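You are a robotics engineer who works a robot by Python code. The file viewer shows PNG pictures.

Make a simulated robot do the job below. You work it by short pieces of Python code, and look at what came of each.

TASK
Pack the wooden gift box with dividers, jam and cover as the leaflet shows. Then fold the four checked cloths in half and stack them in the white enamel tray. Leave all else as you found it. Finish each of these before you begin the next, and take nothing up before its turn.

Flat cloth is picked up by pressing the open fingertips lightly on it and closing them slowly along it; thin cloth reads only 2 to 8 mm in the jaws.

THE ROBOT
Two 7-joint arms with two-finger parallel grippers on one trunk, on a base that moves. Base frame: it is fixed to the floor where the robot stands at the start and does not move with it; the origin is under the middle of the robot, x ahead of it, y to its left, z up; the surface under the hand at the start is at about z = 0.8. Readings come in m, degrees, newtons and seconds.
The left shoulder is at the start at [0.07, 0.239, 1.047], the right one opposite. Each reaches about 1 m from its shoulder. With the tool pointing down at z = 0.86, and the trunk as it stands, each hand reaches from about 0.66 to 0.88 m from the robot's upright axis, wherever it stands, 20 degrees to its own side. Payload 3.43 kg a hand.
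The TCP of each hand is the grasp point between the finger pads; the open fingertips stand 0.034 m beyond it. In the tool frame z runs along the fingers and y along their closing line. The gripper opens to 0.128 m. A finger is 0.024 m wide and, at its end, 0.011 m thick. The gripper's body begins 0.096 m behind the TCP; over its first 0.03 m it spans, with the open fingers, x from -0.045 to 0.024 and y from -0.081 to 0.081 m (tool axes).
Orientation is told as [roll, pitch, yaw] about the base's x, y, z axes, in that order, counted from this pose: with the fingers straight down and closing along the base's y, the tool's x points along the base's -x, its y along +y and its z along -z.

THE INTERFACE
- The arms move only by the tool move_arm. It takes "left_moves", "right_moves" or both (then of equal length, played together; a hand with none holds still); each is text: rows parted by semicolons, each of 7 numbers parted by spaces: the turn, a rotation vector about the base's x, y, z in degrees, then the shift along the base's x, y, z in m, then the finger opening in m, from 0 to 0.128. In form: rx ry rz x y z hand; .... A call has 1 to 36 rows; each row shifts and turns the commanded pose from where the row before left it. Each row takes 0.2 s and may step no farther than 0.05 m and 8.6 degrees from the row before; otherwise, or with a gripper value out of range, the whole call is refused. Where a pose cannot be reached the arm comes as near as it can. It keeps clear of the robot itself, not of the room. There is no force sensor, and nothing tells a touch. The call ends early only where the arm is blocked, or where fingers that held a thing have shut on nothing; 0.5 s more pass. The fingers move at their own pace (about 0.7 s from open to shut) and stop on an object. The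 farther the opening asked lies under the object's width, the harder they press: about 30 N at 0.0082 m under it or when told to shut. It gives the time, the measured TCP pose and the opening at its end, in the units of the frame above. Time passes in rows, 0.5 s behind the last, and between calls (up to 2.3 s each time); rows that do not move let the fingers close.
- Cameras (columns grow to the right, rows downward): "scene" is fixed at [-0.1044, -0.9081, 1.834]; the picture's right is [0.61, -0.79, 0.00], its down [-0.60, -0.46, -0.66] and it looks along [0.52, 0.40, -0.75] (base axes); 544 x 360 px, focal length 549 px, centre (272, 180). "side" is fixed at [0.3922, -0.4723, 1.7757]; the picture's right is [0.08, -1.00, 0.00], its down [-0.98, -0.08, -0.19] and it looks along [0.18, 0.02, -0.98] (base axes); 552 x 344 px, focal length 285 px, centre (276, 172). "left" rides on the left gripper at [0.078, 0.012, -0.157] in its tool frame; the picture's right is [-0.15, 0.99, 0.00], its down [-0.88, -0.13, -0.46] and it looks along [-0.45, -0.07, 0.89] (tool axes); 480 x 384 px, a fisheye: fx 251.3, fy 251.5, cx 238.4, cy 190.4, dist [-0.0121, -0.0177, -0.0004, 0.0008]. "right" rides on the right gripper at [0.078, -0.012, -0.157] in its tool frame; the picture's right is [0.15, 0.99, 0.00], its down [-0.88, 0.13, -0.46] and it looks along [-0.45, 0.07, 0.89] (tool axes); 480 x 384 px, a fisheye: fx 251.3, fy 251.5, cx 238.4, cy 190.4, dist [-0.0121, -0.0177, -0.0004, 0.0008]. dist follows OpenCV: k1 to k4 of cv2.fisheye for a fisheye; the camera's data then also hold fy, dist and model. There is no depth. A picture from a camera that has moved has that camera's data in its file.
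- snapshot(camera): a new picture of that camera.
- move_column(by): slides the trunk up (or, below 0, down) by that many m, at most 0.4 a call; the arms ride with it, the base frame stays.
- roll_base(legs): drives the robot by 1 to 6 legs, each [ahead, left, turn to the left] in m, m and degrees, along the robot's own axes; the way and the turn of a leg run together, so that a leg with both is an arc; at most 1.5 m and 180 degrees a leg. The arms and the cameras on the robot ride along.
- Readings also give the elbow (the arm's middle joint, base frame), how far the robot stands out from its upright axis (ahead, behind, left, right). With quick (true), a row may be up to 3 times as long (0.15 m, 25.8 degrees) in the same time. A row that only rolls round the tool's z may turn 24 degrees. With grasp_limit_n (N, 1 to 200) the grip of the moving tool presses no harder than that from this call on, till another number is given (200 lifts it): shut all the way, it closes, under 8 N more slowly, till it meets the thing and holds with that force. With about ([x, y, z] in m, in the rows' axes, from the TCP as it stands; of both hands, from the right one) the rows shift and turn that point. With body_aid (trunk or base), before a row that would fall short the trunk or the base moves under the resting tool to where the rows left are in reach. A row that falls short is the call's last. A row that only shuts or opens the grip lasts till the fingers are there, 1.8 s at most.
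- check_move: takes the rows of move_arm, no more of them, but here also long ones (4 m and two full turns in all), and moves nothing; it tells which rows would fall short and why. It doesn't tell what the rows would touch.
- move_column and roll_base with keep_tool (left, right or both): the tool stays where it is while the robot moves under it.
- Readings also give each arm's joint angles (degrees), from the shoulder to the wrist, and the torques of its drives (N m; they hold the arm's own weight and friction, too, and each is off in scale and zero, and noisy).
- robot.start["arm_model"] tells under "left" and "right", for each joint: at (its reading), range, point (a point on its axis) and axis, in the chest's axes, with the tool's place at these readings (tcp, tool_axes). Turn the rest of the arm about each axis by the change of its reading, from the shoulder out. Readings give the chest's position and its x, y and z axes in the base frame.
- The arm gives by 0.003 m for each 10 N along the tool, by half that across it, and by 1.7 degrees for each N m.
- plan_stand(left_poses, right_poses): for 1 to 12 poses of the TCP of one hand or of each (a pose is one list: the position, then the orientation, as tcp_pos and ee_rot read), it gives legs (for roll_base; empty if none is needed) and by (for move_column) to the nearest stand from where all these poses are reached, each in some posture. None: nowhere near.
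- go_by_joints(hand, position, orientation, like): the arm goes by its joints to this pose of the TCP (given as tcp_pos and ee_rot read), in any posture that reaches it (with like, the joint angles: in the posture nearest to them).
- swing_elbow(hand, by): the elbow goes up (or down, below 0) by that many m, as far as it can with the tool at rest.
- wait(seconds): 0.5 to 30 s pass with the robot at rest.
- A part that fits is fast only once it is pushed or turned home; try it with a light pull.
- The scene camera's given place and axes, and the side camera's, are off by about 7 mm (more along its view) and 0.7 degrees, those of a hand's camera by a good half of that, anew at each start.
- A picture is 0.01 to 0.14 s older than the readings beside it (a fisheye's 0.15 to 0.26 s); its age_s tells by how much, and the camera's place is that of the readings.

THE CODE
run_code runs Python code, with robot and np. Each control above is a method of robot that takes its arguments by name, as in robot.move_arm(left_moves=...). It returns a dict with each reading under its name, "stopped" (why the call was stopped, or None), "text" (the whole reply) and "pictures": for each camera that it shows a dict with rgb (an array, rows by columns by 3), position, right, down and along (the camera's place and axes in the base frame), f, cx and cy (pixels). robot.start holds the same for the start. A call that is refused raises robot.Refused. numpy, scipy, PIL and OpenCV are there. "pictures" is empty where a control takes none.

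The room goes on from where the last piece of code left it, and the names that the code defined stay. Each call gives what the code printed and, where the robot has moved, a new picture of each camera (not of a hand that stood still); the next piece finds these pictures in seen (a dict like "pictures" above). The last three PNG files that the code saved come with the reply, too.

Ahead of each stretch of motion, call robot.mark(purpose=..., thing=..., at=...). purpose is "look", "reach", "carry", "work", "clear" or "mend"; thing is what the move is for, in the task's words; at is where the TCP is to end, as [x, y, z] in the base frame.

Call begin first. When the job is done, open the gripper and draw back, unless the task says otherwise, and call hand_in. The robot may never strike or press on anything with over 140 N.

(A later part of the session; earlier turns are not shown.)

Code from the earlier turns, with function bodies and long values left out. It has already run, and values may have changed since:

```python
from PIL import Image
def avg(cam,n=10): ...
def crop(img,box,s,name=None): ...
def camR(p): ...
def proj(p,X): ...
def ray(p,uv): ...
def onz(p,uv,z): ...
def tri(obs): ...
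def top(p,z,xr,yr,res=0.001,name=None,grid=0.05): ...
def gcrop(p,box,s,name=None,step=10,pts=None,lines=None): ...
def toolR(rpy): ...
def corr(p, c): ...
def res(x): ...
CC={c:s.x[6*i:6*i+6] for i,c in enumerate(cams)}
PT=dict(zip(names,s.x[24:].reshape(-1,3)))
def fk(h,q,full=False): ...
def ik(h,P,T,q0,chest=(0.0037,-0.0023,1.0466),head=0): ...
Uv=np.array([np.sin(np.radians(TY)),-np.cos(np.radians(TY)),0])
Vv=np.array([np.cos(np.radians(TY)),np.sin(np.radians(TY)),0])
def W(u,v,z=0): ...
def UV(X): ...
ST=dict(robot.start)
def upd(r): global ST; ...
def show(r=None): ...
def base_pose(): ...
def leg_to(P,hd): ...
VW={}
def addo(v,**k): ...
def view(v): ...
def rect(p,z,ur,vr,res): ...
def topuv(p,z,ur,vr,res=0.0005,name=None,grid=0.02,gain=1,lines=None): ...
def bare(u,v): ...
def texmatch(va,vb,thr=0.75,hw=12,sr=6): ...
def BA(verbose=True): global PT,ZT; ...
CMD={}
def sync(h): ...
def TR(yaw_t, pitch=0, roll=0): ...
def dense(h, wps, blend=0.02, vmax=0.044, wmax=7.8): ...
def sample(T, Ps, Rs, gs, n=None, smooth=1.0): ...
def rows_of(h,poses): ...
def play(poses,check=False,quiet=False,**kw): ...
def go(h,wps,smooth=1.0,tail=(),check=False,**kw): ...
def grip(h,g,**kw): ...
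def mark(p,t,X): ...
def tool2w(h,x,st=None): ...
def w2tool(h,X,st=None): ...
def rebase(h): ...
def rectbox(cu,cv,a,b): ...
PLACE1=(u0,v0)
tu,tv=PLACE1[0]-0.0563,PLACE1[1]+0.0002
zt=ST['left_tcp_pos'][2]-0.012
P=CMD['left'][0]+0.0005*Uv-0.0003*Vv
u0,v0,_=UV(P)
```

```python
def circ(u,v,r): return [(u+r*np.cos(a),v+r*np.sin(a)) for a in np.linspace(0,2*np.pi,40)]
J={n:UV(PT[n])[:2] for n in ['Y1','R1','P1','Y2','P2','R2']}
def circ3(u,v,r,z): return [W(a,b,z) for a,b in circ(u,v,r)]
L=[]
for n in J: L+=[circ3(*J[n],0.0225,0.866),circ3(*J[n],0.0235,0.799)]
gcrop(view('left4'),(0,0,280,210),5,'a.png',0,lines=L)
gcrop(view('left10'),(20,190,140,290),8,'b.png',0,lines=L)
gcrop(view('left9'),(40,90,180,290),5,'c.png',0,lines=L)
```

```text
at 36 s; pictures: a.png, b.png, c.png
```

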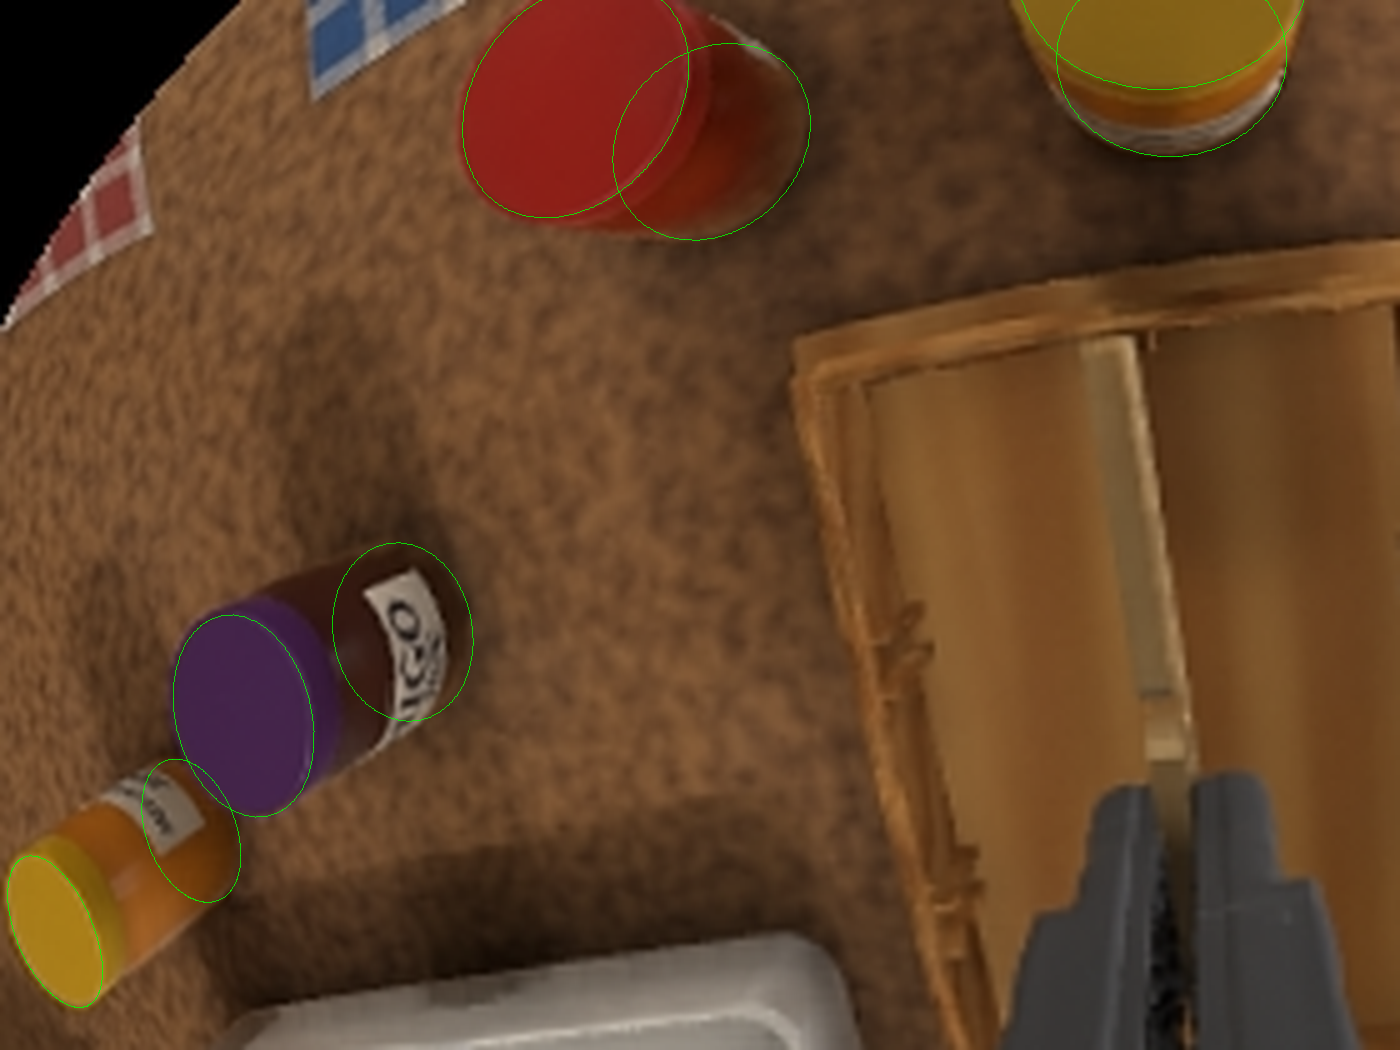

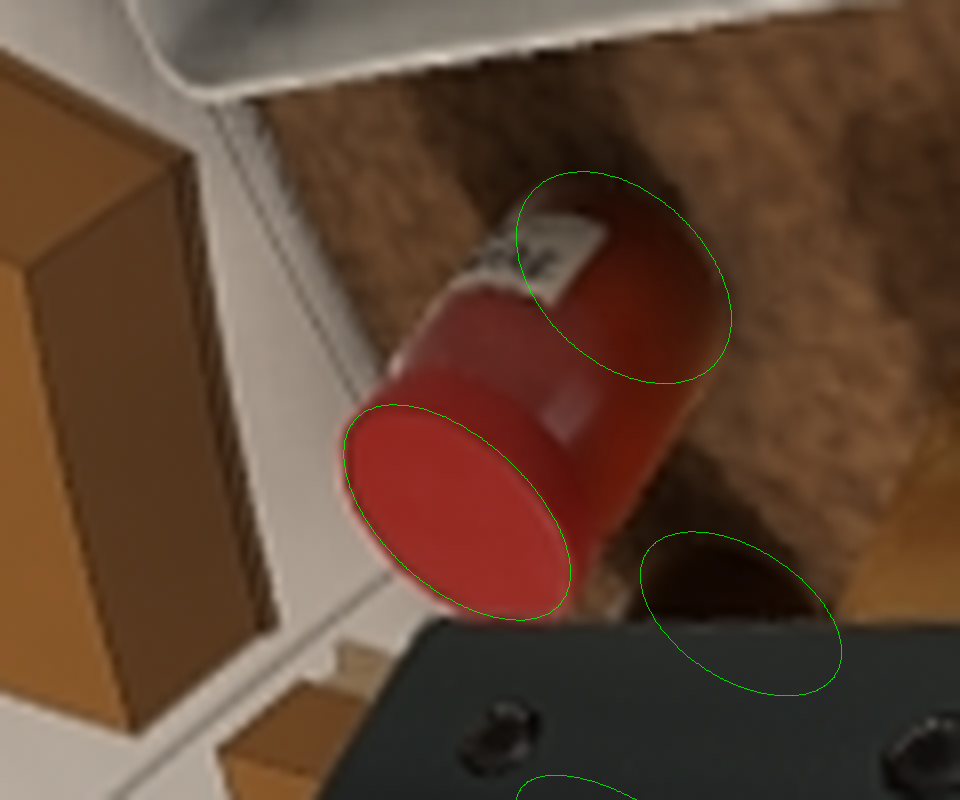

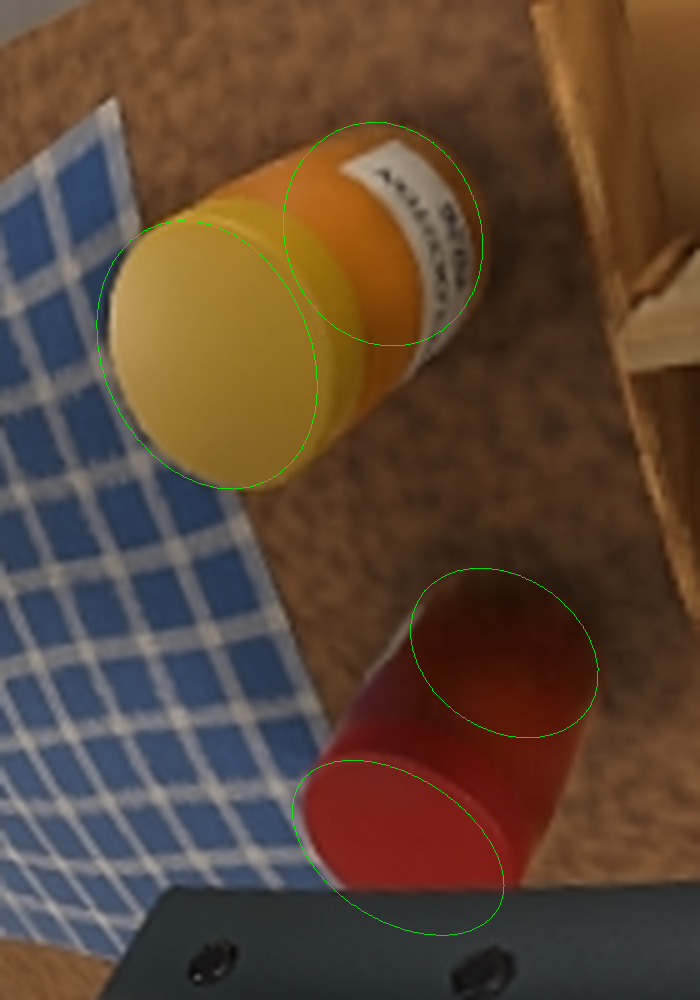

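```python
import time; t0=time.time()
# drop things that have moved, keep old observations
for v in ['left3','left5','left6','left7','left10','left12','scene4','scene5','scene7','scene9','scene12']:
    pass
ALLV=dict(VW)
VW={v:ALLV[v] for v in ['scene0','side0','left0','right0','left1','right1','scene1','side1','left2','left4','left5','left7','left8','left9','left11']}
for a,b in [('left4','left1'),('left5','left1'),('left8','left4'),('left9','left4'),('left9','left5'),('left11','left7'),('left7','left0'),('left8','right0'),('left11','left1'),('left4','right1'),('left4','scene0'),('left8','left1')]: texmatch(a,b,0.72)
# finger constraints
def cam_in_tool(h,pic,st):
    Rt=toolR(st[h+'_ee_rot']); q=dict(pic); q['position']=w2tool(h,pic['position'],st)
    q['right'],q['down'],q['along']=camR(pic)@Rt; return q
CT={h:cam_in_tool(h,robot.start['pictures'][h],robot.start) for h in('left','right')}
for h in CT: print(h,CT[h]['position'],CT[h]['along'])
for h,px in [('left',[(159.3,167.5),(316.3,146.3)]),('right',[(166.5,142),(319.5,163.5)])]:
    c=corr(CT[h],CC[h])
    for uv in px:
        d=ray(c,uv); print(h,c['position']+d*(0.034-c['position'][2])/d[2])
c=corr(CT['left'],CC['left'])
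for uv in [(219.4,67.2),(230,138),(220.6,75)]:
    d=ray(c,uv); print(c['position']+d*(0.0125-c['position'][2])/d[2])
for nm,o in dict(TRc=[('side0',(331,31)),('scene0',(435,63.5))],BRc=[('side0',(306.3,114.5)),('scene0',(372.5,171))]).items():
    X,e=tri([(view(v),uv) for v,uv in o]); print(nm,UV(X),e)
print(UV(onz(view('side0'),(196,83),0.80)))
a=gcrop(ALLV['left0'][1],(130,130,350,210),6,None,10); b=gcrop(ALLV['right1'][1],(130,125,350,205),6,None,10)
im=Image.new('RGB',(a.width,a.height*2)); im.paste(a,(0,0)); im.paste(b,(0,a.height)); im.save('a.png')
```

```text
left4 left1 50 [0.0305 0.2228] [0.4166 0.2687]
left5 left1 37 [0.7214 0.244 ] [0.2395 0.1407]
left8 left4 14 [ 1.633  -0.4435] [0.8631 0.2193]
left9 left4 8 [ 3.2456 -1.3659] [0.5387 0.6715]
left9 left5 4 [ 2.5502 -1.5569] [0.1129 0.5007]
left11 left7 3 [-2.2976 -0.0169] [0.4255 0.1672]
left8 right0 39 [1.4937 0.1661] [0.3425 0.2535]
left11 left1 44 [ 0.9983 -0.2656] [0.7889 0.6633]
left4 scene0 90 [0.4991 0.1466] [0.3908 0.2391]
left8 left1 32 [1.4745 0.1767] [0.6973 0.3534]
left [ 0.0778  0.0113 -0.1559] [-0.451  -0.0663  0.8901]
right [ 0.0773 -0.0113 -0.1574] [-0.4507  0.0681  0.8901]
left [ 0.0122 -0.0641  0.034 ]
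left [0.0123 0.0671 0.034 ]
right [ 0.013  -0.0653  0.034 ]
right [0.0129 0.0651 0.034 ]
[0.0828 0.001  0.0125]
[0.0335 0.0004 0.0125]
[0.0774 0.0009 0.0125]
TRc [0.444  0.5786 1.0589] [array([ 0.3, -0.3]), array([-0.4,  0.2])]
BRc [0.4424 0.4245 0.8037] [array([-0.2,  0.2]), array([ 0.4, -0.1])]
[0.0208 0.4249 0.8   ]
at 36 s; pictures: a.png
```

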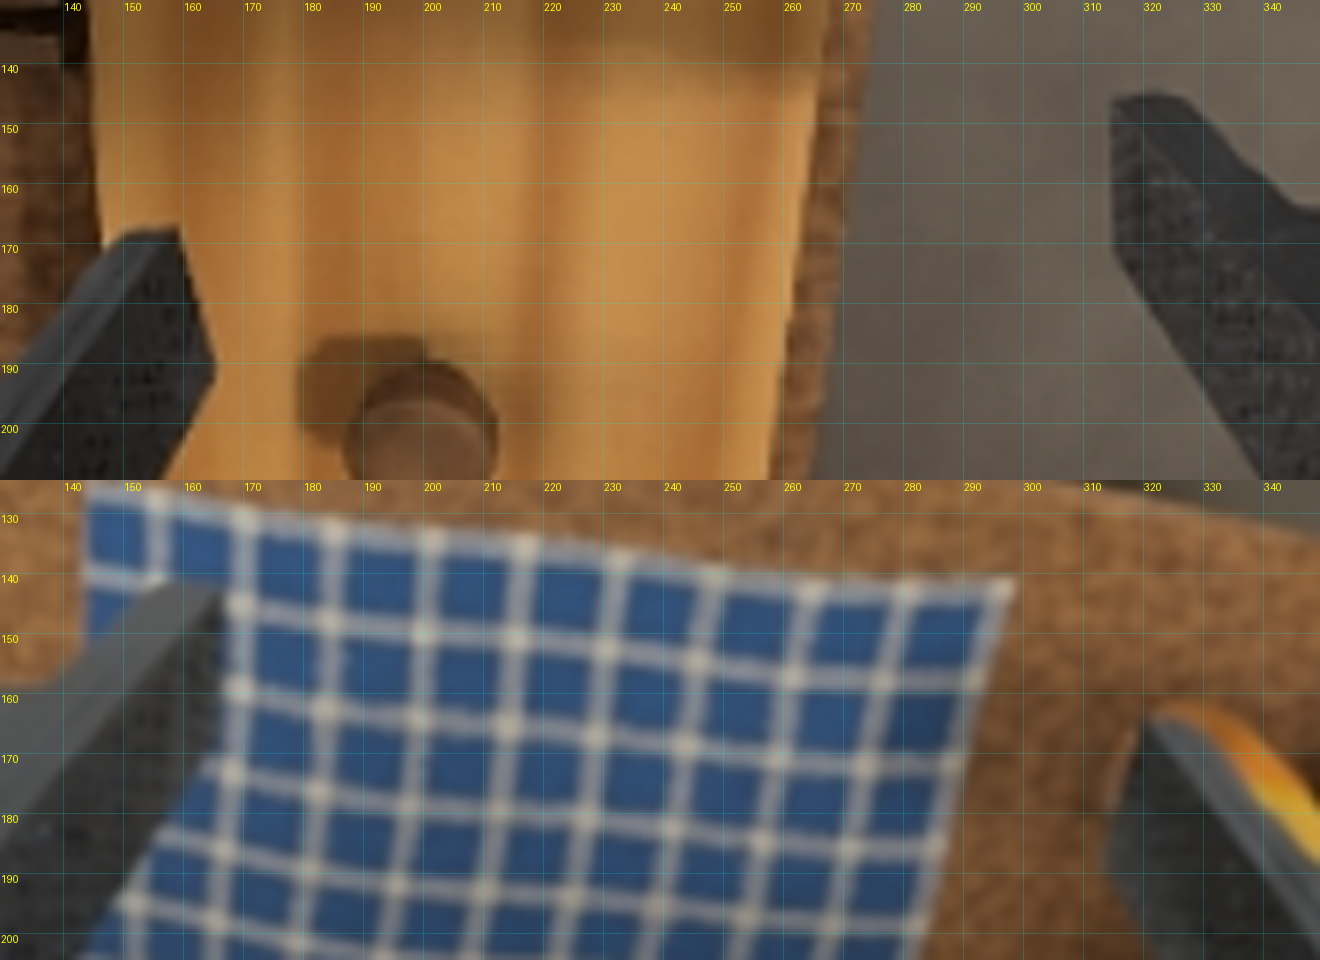

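```python
t0=time.time(); BA(True); print(time.time()-t0)
for h,px in [('left',[(159.1,167.3),(314.7,146.3)]),('right',[(166.5,142.5),(319.8,163.8)])]:
    q=dict(CT[h]); q['position']=np.array([0.078,0.012 if h=='left' else -0.012,-0.157]); c=corr(q,CC[h])
    for uv in px:
        d=ray(c,uv); print(h,c['position']+d*(0.034-c['position'][2])/d[2])
topuv(view('left11'),0.855,(0.48,0.68),(0.01,0.165),0.00018,'a.png',0.01,1.5)
```

```text
scene [ 0.2244 -0.0939  0.1206] [0.0027 0.0067 0.0077]
side [-0.1832 -0.0144  0.0179] [-0.0015 -0.0005  0.003 ]
left [-0.3456  0.0957 -0.2938] [ 0.0012 -0.0005 -0.0004]
right [-0.1921 -0.1491  0.052 ] [-0.0023  0.0025 -0.0018]
left0 [-0.03  0.02  0.07] [ 0.0008 -0.0001  0.0003]
right0 [ 0.04 -0.02  0.07] [-0.0002  0.0001 -0.0002]
left1 [-0.03 -0.11 -0.07] [ 0.0017 -0.0004  0.0006]
right1 [-0.08 -0.   -0.06] [ 0.0001 -0.0001  0.0002]
left2 [ 0.04  0.01 -0.04] [-0.0002 -0.0001  0.0013]
left4 [-0.08  0.03  0.11] [ 0.0002  0.0006 -0.0005]
left5 [ 0.03 -0.    0.03] [ 0.0001 -0.      0.    ]
left7 [ 0.06 -0.02 -0.02] [-0.0001 -0.0002 -0.0004]
left8 [0.02 0.07 0.02] [-0.0009 -0.0002  0.0003]
left9 [-0.05 -0.09 -0.01] [-0.0004  0.0004 -0.0017]
left11 [-0.    0.08 -0.15] [-0.0001  0.0003 -0.0003]
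ZT 0.7983567241098773
tFL [0.0002 0.002  0.798 ] max err 0.5
cFL [0.0223 0.098  0.8766] max err 0.7
cBL [0.0229 0.2899 0.8769] max err 0.2
cBR [0.1573 0.2879 0.877 ] max err 0.6
cFR [0.1562 0.0971 0.877 ] max err 0.5
knob [0.0897 0.1926 0.9013] max err 0.3
LL [0.2063 0.0555 0.8527] max err 0.6
LR [0.3687 0.0553 0.8528] max err 1.4
S1R [0.3415 0.0955 0.8527] max err 1.1
S1L [0.2331 0.0958 0.8528] max err 0.2
S2R [0.3416 0.1354 0.8527] max err 1.5
S2L [0.2332 0.1356 0.8526] max err 0.7
rimBL [0.4874 0.1466 0.8387] max err 0.2
plFL [0.4779 0.02   0.8051] max err 0.3
plBL [0.478  0.1564 0.8061] max err 0.3
plBR [0.6716 0.1563 0.8055] max err 0.2
plFR [0.6714 0.0191 0.8058] max err 0.2
rimBR [0.6632 0.146  0.8391] max err 0.6
Y1 [0.7195 0.0704 0.8655] max err 0.3
R1 [0.7238 0.17   0.8654] max err 0.1
P1 [0.6326 0.2792 0.8654] max err 0.1
Y2 [0.5983 0.3875 0.8654] max err 0.2
P2 [0.0984 0.3654 0.8654] max err 0.1
R2 [0.182  0.3512 0.8654] max err 0.1
bBL [0.7813 0.2754 0.8006] max err 0.4
rimFR [0.6623 0.0287 0.8398] max err 0.3
rimFL [0.4868 0.0275 0.8339] max err 0.7
29.53036904335022
left [ 0.0115 -0.0643  0.034 ]
left [0.0115 0.0667 0.034 ]
right [ 0.0125 -0.0645  0.034 ]
right [0.0127 0.0655 0.034 ]
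at 36 s; pictures: a.png
```

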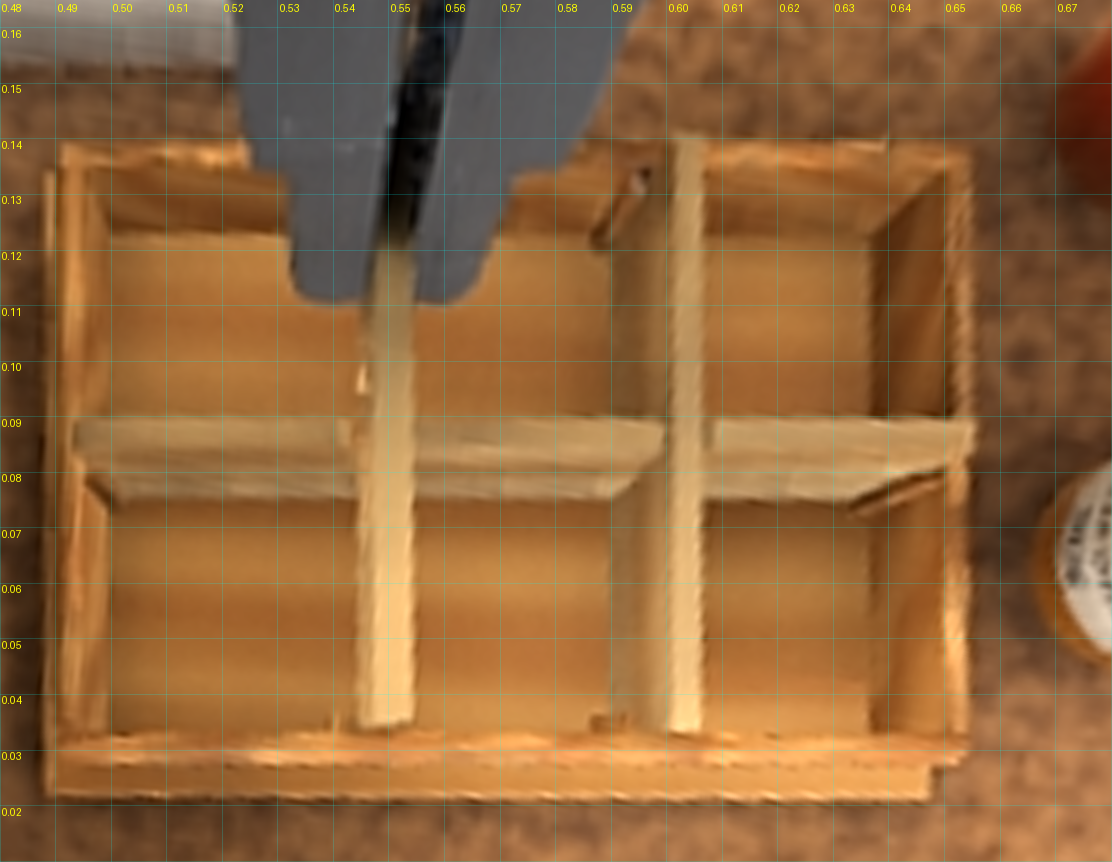

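```python
J={n:UV(PT[n])[:2] for n in ['Y1','R1','P1','Y2','P2','R2']}
BU,BV=0.5747,0.0879
CELL={(i,j):np.array([BU+0.0574*i,BV+0.029*j]) for i in(-1,0,1) for j in(-1,1)}
def live(h,n=8): return corr(avg(h,n),CC[h])
u0,v0,_=UV(CMD['left'][0])
mark('clear','cross divider',W(u0,v0,0.92))
play({'left':[(W(u0,v0,0.8665),CMD['left'][1],0.026)]})
wp=[(W(u0,v0,0.925),None,0.026,0.035),(W(0.30,0.27,0.955),TR(27),0.06),(W(*J['P2'],0.95),TR(45),0.072),(W(*J['P2'],0.925),None,0.072,0.025)]
go('left',wp,smooth=1.3,check=True)
mark('reach','purple jam jar',W(*J['P2'],0.8835))
go('left',wp,smooth=1.3)
def jarview(p,c,z=0.8654,r=0.0237,name='a.png',half=0.05,extra=()):
    return topuv(p,z,(c[0]-half,c[0]+half),(c[1]-half,c[1]+half),half/450,name,0.01,1.3,lines=[circ(*c,r)]+list(extra))
p=live('left'); jarview(p,J['P2']); jarview(p,J['R2'],name='b.png')
```

```text
left 1 rows t 37.2 uvz [0.5477 0.1097 0.866 ] err mm [-0.3 -0.9 -0.5] deg [0.  0.  0.2] gap 0.026 q [ 95.   2. -87.  96. -85.  92. -86.]
every row is in reach
left 16 rows t 40.8 uvz [0.0975 0.3644 0.9251] err mm [-0.9 -1.   0.1] deg [ 0.1 -0.   0. ] gap 0.071 q [  98.   33.  -87.   57.  -88.  100. -110.]
at 41 s; pictures: scene, left, side, a.png, b.png
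```

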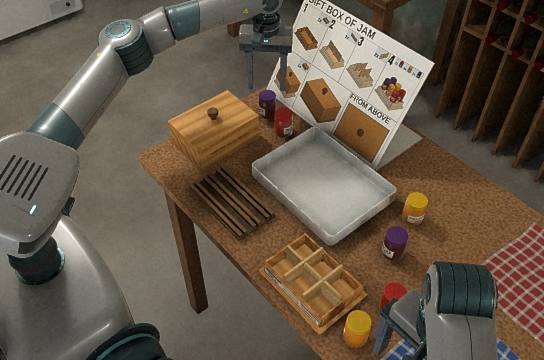

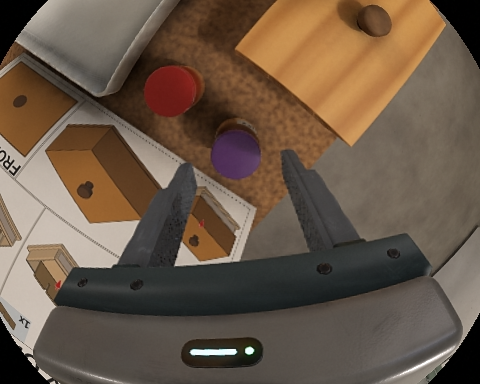

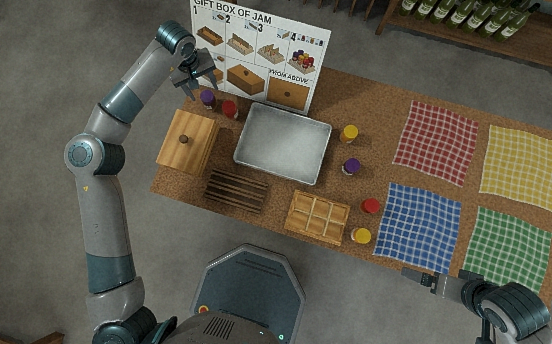

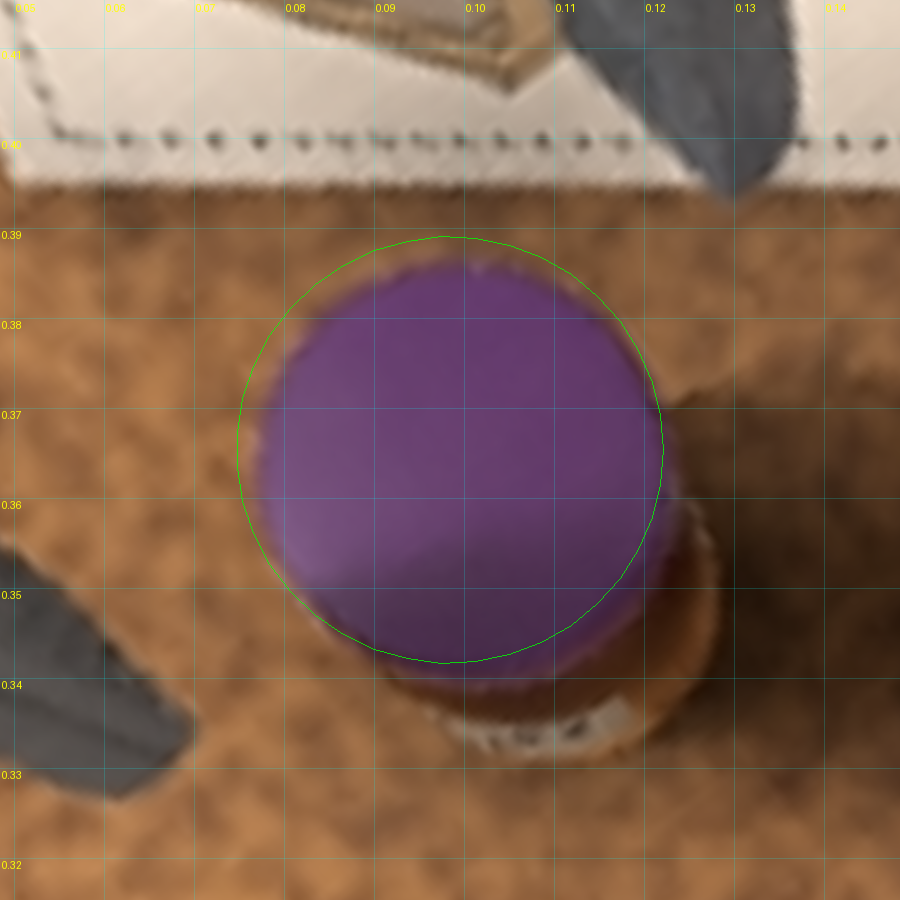

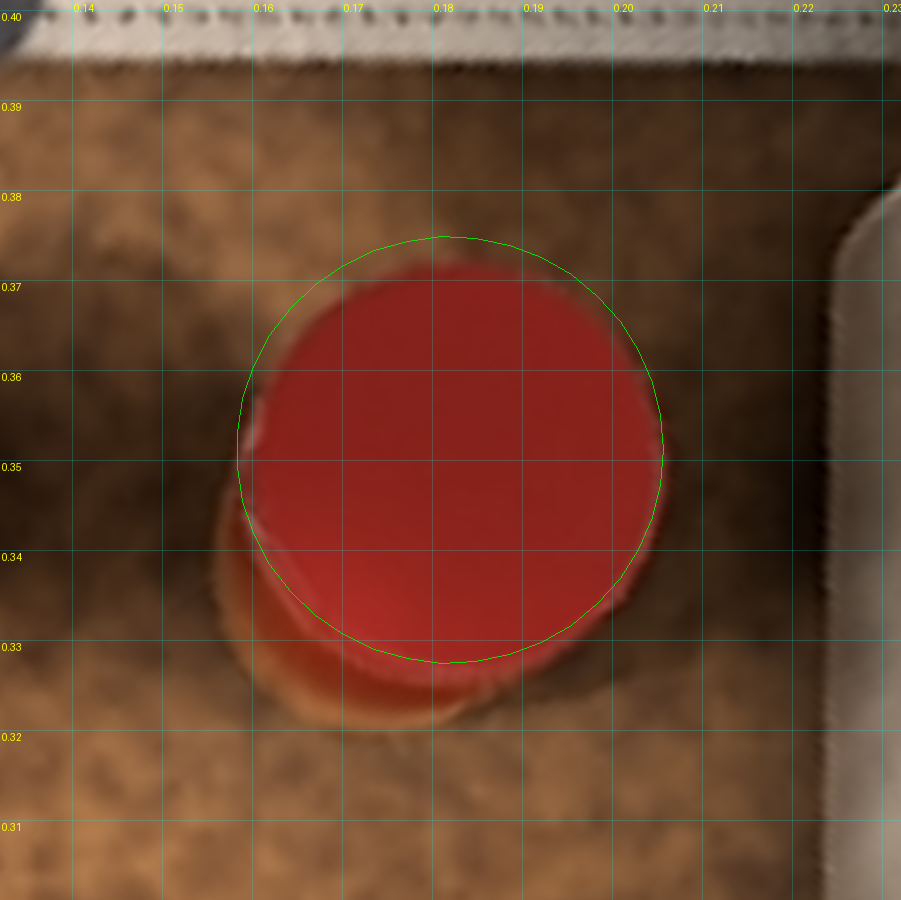

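```python
CMD['left'][0]=CMD['left'][0]-0.00045*Uv-0.00055*Vv
J['P2']=np.array([0.0997,0.3635]); J['R2']=np.array([0.1825,0.3493])
YO={'left':0.001,'right':0.0004}
def at(h,c,z,R): return W(c[0],c[1],z)-YO[h]*R[:,1]
def pick(h,n,name,R,zg=0.8835):
    mark('reach',name,W(*J[n],zg))
    go(h,[(at(h,J[n],zg+0.02,R),R,0.07,0.025),(at(h,J[n],zg,R),R,0.066,0.02)],tail=[0.03])
    assert 0.04<ST[h+'_finger_gap']<0.05
def carry(h,name,c,R,via=(),zc=0.975):
    P=CMD[h][0]; mark('carry',name,W(*c,0.8915))
    go(h,[(P+[0,0,0.05],None,0.03,0.035),(np.r_[P[:2],zc],None,0.03)]+list(via)+[(at(h,c,zc,R),R,0.03),(at(h,c,0.947,R),R,0.03,0.025)],smooth=1.4)
def hover(h,c):
    p=live(h,8); zt=ST[h+'_tcp_pos'][2]-0.8835+0.865; cen=UV(CMD[h][0]+YO[h]*CMD[h][1][:,1])[:2]
    jarview(p,cen,zt,0.023,'a.png',0.04)
    L=[[(BU-0.082,BV+s*0.003),(BU+0.082,BV+s*0.003)] for s in(-1,1)]+[[(BU+t*0.0285+s*0.003,BV-0.054),(BU+t*0.0285+s*0.003,BV+0.054)] for s in(-1,1) for t in(-1,1)]
    topuv(p,0.855,(0.47,0.68),(0.01,0.165),0.00018,'b.png',0.01,1.5,lines=L); print('cen',cen,'cell',c); return p
R=TR(45); pick('left','P2','purple jam jar',R)
carry('left','purple jam jar',CELL[-1,1],R)
p=hover('left',CELL[-1,1])
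```

```text
left 4 rows t 42.3 uvz [0.0999 0.364  0.8832] err mm [-0.5 -0.2 -0.3] deg [ 0.2 -0.3  0. ] gap 0.0471 q [  96.   34.  -90.   60.  -88.   96. -109.]
left 16 rows t 46.0 uvz [0.5187 0.1167 0.9474] err mm [ 0.7 -0.9  0.4] deg [ 0.1 -0.1  0. ] gap 0.0471 q [103.   6. -85.  96. -76.  95. -43.]
cen [0.5173 0.1169] cell [0.5173 0.1169]
at 46 s; pictures: scene, left, side, a.png, b.png
```

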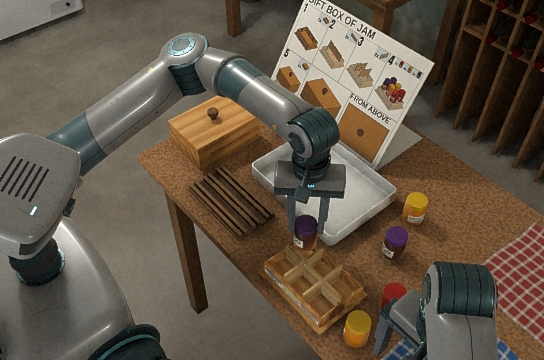

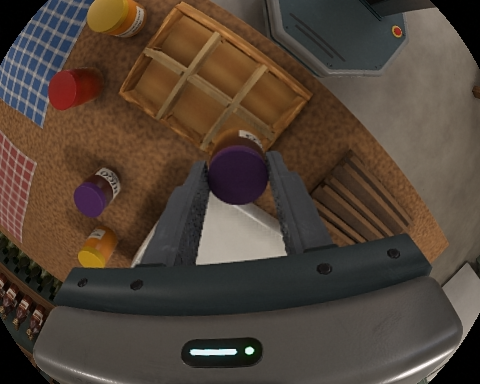

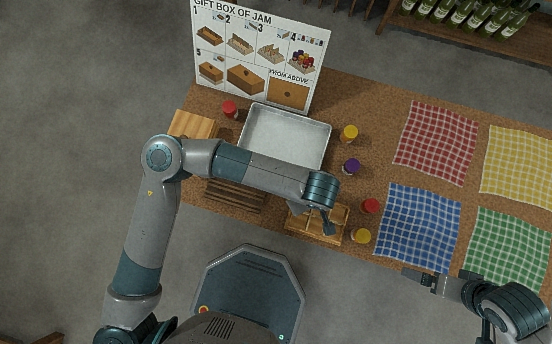

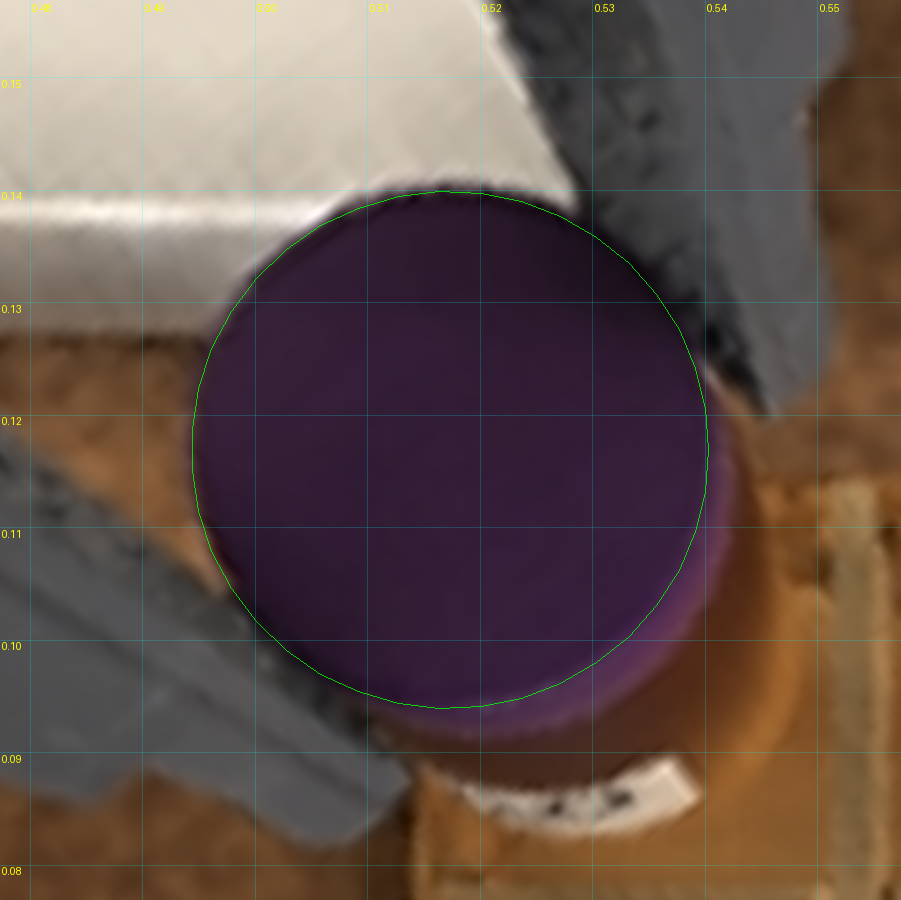

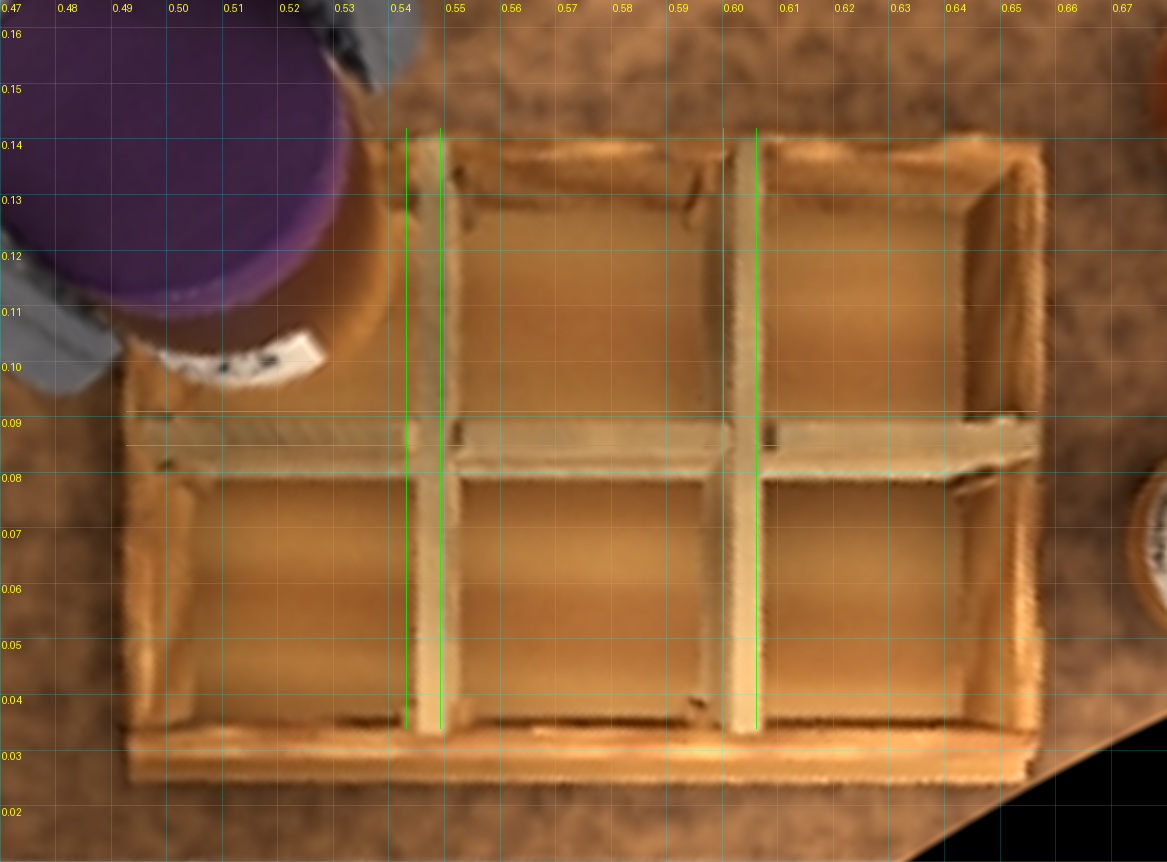

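```python
def lower(h,name,du,dv,z=0.8895):
    P=CMD[h][0]+du*Uv+dv*Vv; mark('carry',name,np.r_[P[:2],0.8915])
    go(h,[(np.r_[P[:2],0.942],None,0.03,0.008),(np.r_[P[:2],0.93],None,0.03,0.008),(np.r_[P[:2],z],None,0.03,0.012)])
lower('left','purple jam jar',0.0014,-0.0014)
p=live('left'); topuv(p,0.855,(0.47,0.68),(0.01,0.165),0.00018,'b.png',0.01,1.5)
gcrop(avg('scene',4),(255,200,375,340),7,'c.png',0)
```

```text
left 7 rows t 47.6 uvz [0.5194 0.1155 0.8911] err mm [ 0.  -0.7  1.6] deg [ 0.1 -0.1  0. ] gap 0.0471 q [ 99.   6. -89.  99. -81.  91. -42.]
at 48 s; pictures: scene, left, side, b.png, c.png
```

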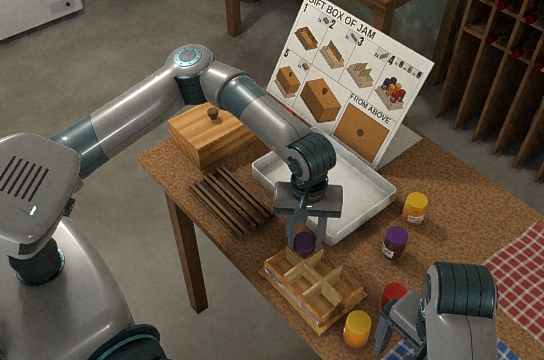

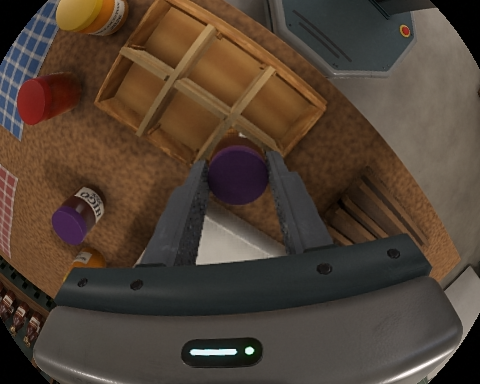

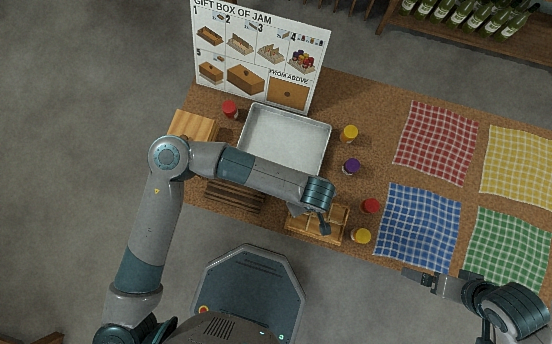

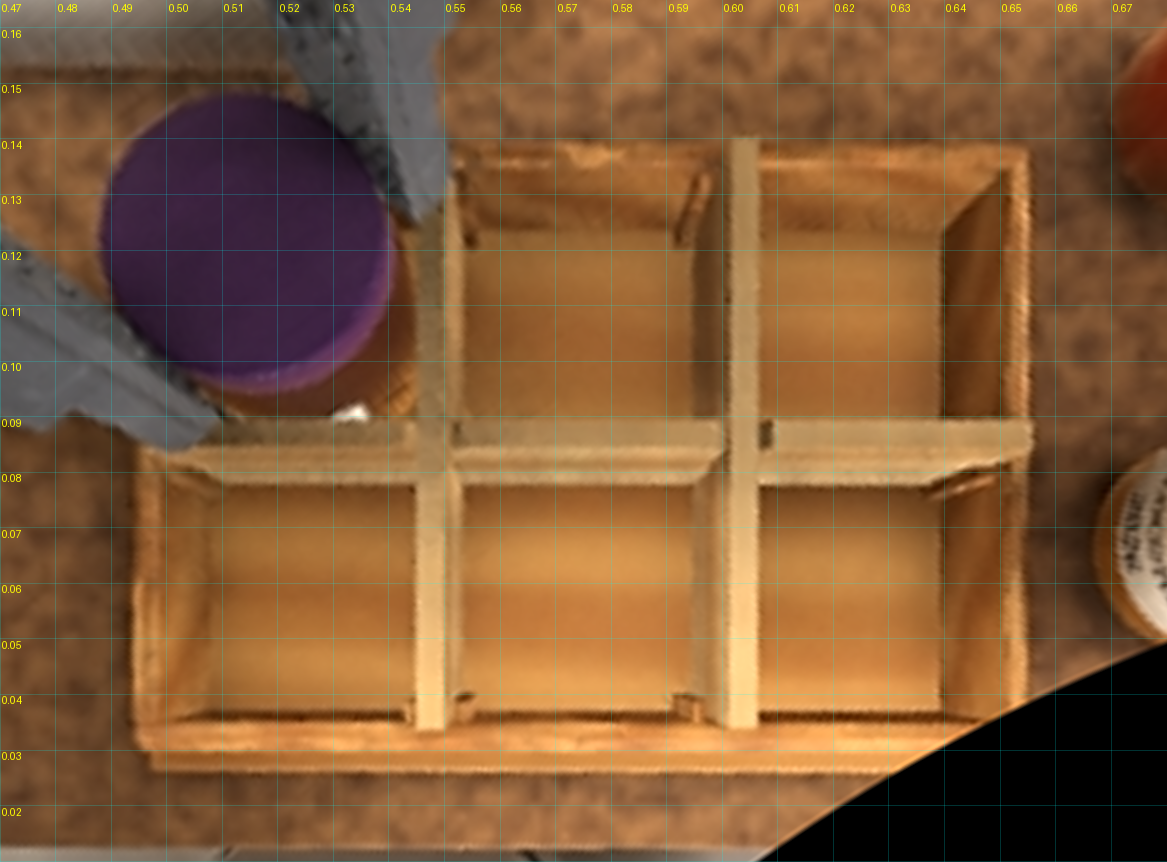

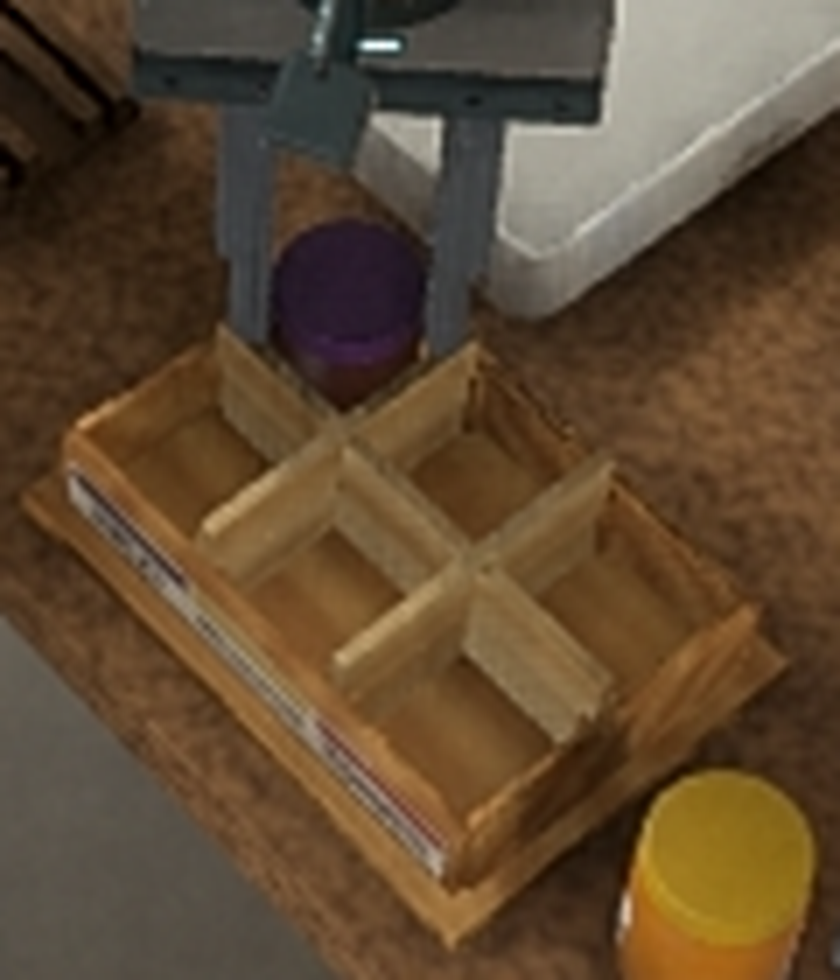

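```python
def release(h,name):
    P=CMD[h][0]; mark('clear',name,P+[0,0,0.05]); play({h:[(np.r_[P[:2],0.891],CMD[h][1],0.058)]},quiet=True)
BU,BV=0.576,0.087
CELL={(i,j):np.array([BU+0.0574*i,BV+0.029*j]) for i in(-1,0,1) for j in(-1,1)}
release('left','purple jam jar')
R=TR(45); P=CMD['left'][0]; h='left'
mark('reach','red jam jar',W(*J['R2'],0.8835))
go(h,[(P+[0,0,0.05],None,0.058,0.035),(at(h,J['R2'],0.945,R),R,0.07),(at(h,J['R2'],0.905,R),R,0.07,0.03),(at(h,J['R2'],0.8835,R),R,0.066,0.02)],smooth=1.3,tail=[0.03])
assert 0.04<ST[h+'_finger_gap']<0.05
carry('left','red jam jar',CELL[1,1],R)
p=hover('left',CELL[1,1])
```

```text
left 16 rows t 52.1 uvz [0.1834 0.3492 0.883 ] err mm [ 0.2 -0.8 -0.5] deg [ 0.  -0.2 -0.1] gap 0.0471 q [ 96.  30. -89.  67. -87.  96. -98.]
left 17 rows t 56.0 uvz [0.6338 0.1161 0.9467] err mm [-0.3 -0.6 -0.3] deg [ 0.  -0.2 -0.1] gap 0.0471 q [104. -10. -86.  79. -77.  94. -46.]
cen [0.6334 0.116 ] cell [0.6334 0.116 ]
at 56 s; pictures: scene, left, side, a.png, b.png
```

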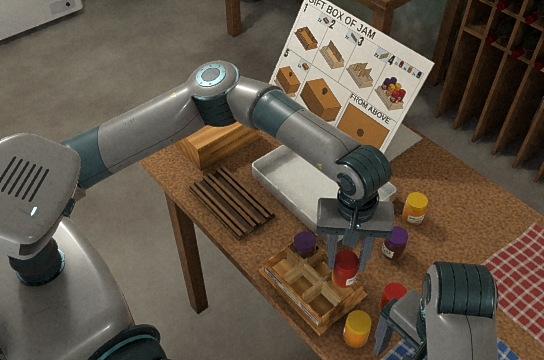

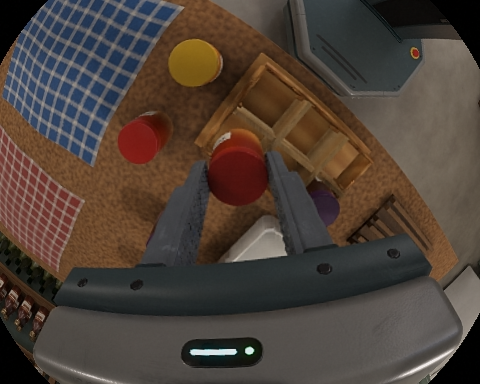

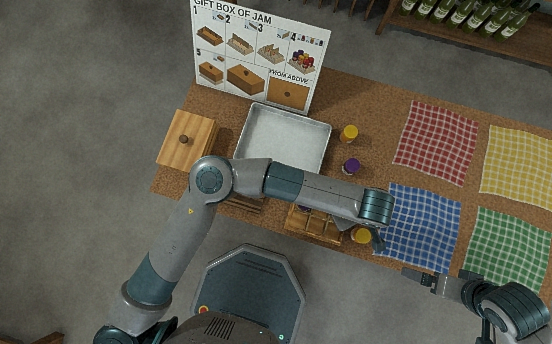

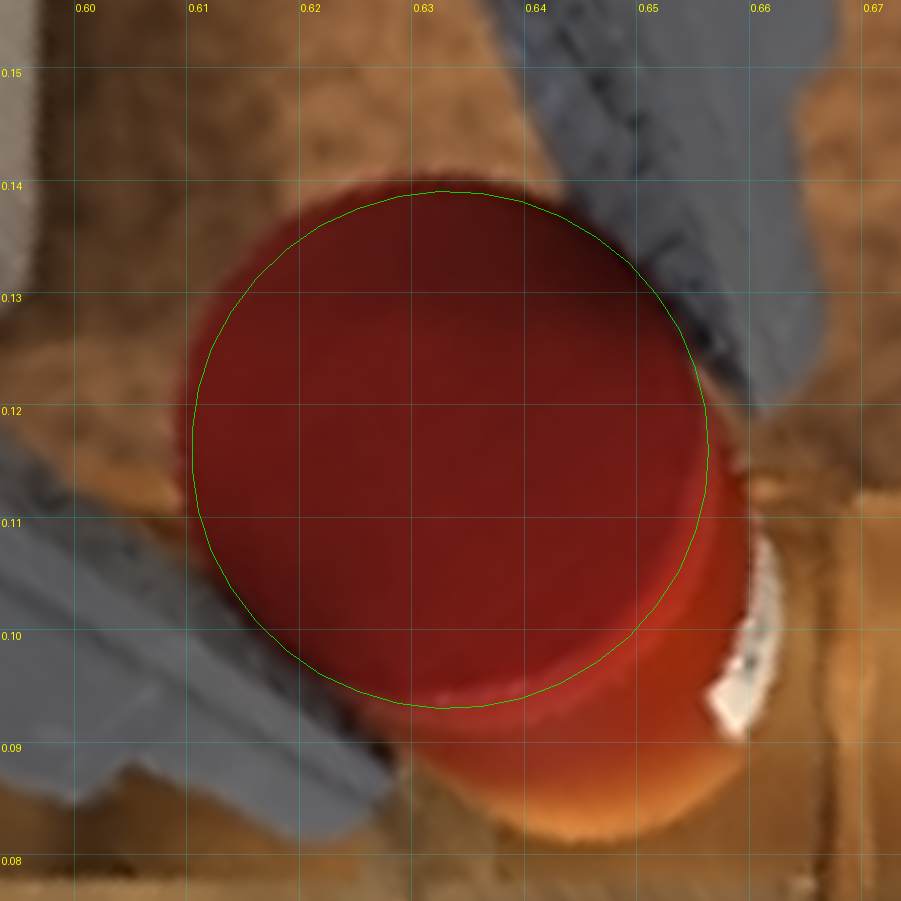

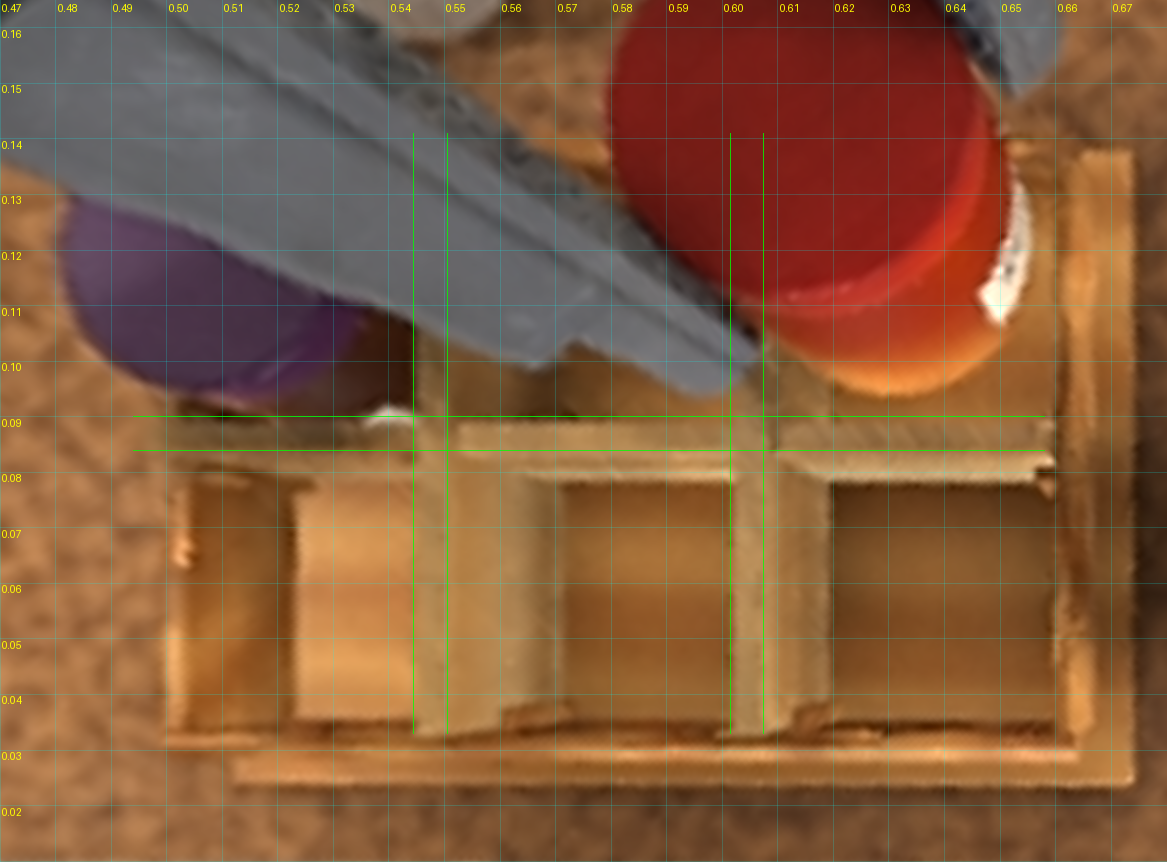

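```python
lower('left','red jam jar',0.0013,-0.0016)
p=live('left'); topuv(p,0.855,(0.47,0.68),(0.01,0.165),0.00018,'b.png',0.01,1.5)
# right-hand postures for its four jars
q=np.array(ST['right_joint angles']); ch=ST['chest position']
for yaw in(-45,45):
    for n,c in list(J.items())[:4]+[(k,CELL[k]) for k in CELL]:
        qq,e=ik('right',W(*c,0.89),TR(yaw),q,ch,-12.5); print(yaw,n,np.round(qq),round(e,1))
print(UV(ST['right_tcp_pos']))
```

```text
left 7 rows t 57.6 uvz [0.6353 0.1151 0.8909] err mm [-0.1 -0.   1.4] deg [ 0.2 -0.3 -0.1] gap 0.0471 q [100. -10. -89.  81. -81.  91. -44.]
-45 Y1 [ 132.   52. -131.  127.  107.  -71.  108.] 0.0
-45 R1 [ 126.   45. -130.  108.  111.  -71.   96.] 0.0
-45 P1 [ 118.   27. -126.   84.  118.  -72.   90.] 0.0
-45 Y2 [ 108.   12. -123.   49.  123.  -81.   74.] 0.0
-45 (-1, -1) [ 129.   22. -124.  124.  114.  -58.  129.] 0.0
-45 (-1, 1) [ 126.   21. -125.  114.  116.  -61.  120.] 0.0
-45 (0, -1) [ 129.   31. -125.  127.  111.  -62.  125.] 0.0
-45 (0, 1) [ 126.   29. -126.  117.  114.  -64.  117.] 0.0
-45 (1, -1) [ 130.   40. -127.  129.  109.  -65.  120.] 0.0
-45 (1, 1) [ 127.   37. -127.  119.  111.  -66.  112.] 0.0
45 Y1 [ 127.   54. -124.  127.  106.  -76.   19.] 0.0
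45 R1 [ 121.   47. -122.  108.  108.  -76.    8.] 0.0
45 P1 [ 113.   29. -117.   84.  112.  -78.    3.] 0.0
45 Y2 [ 103.   14. -110.   49.  111.  -86.  -14.] 0.0
45 (-1, -1) [ 120.   26. -113.  124.  109.  -69.   44.] 0.0
45 (-1, 1) [ 118.   26. -113.  114.  110.  -71.   35.] 0.0
45 (0, -1) [ 122.   35. -115.  127.  108.  -70.   39.] 0.0
45 (0, 1) [ 119.   33. -116.  117.  109.  -72.   30.] 0.0
45 (1, -1) [ 124.   43. -118.  129.  107.  -72.   32.] 0.0
45 (1, 1) [ 121.   40. -118.  119.  108.  -73.   25.] 0.0
[0.8784 0.0068 1.0175]
at 58 s; pictures: scene, left, side, b.png
```

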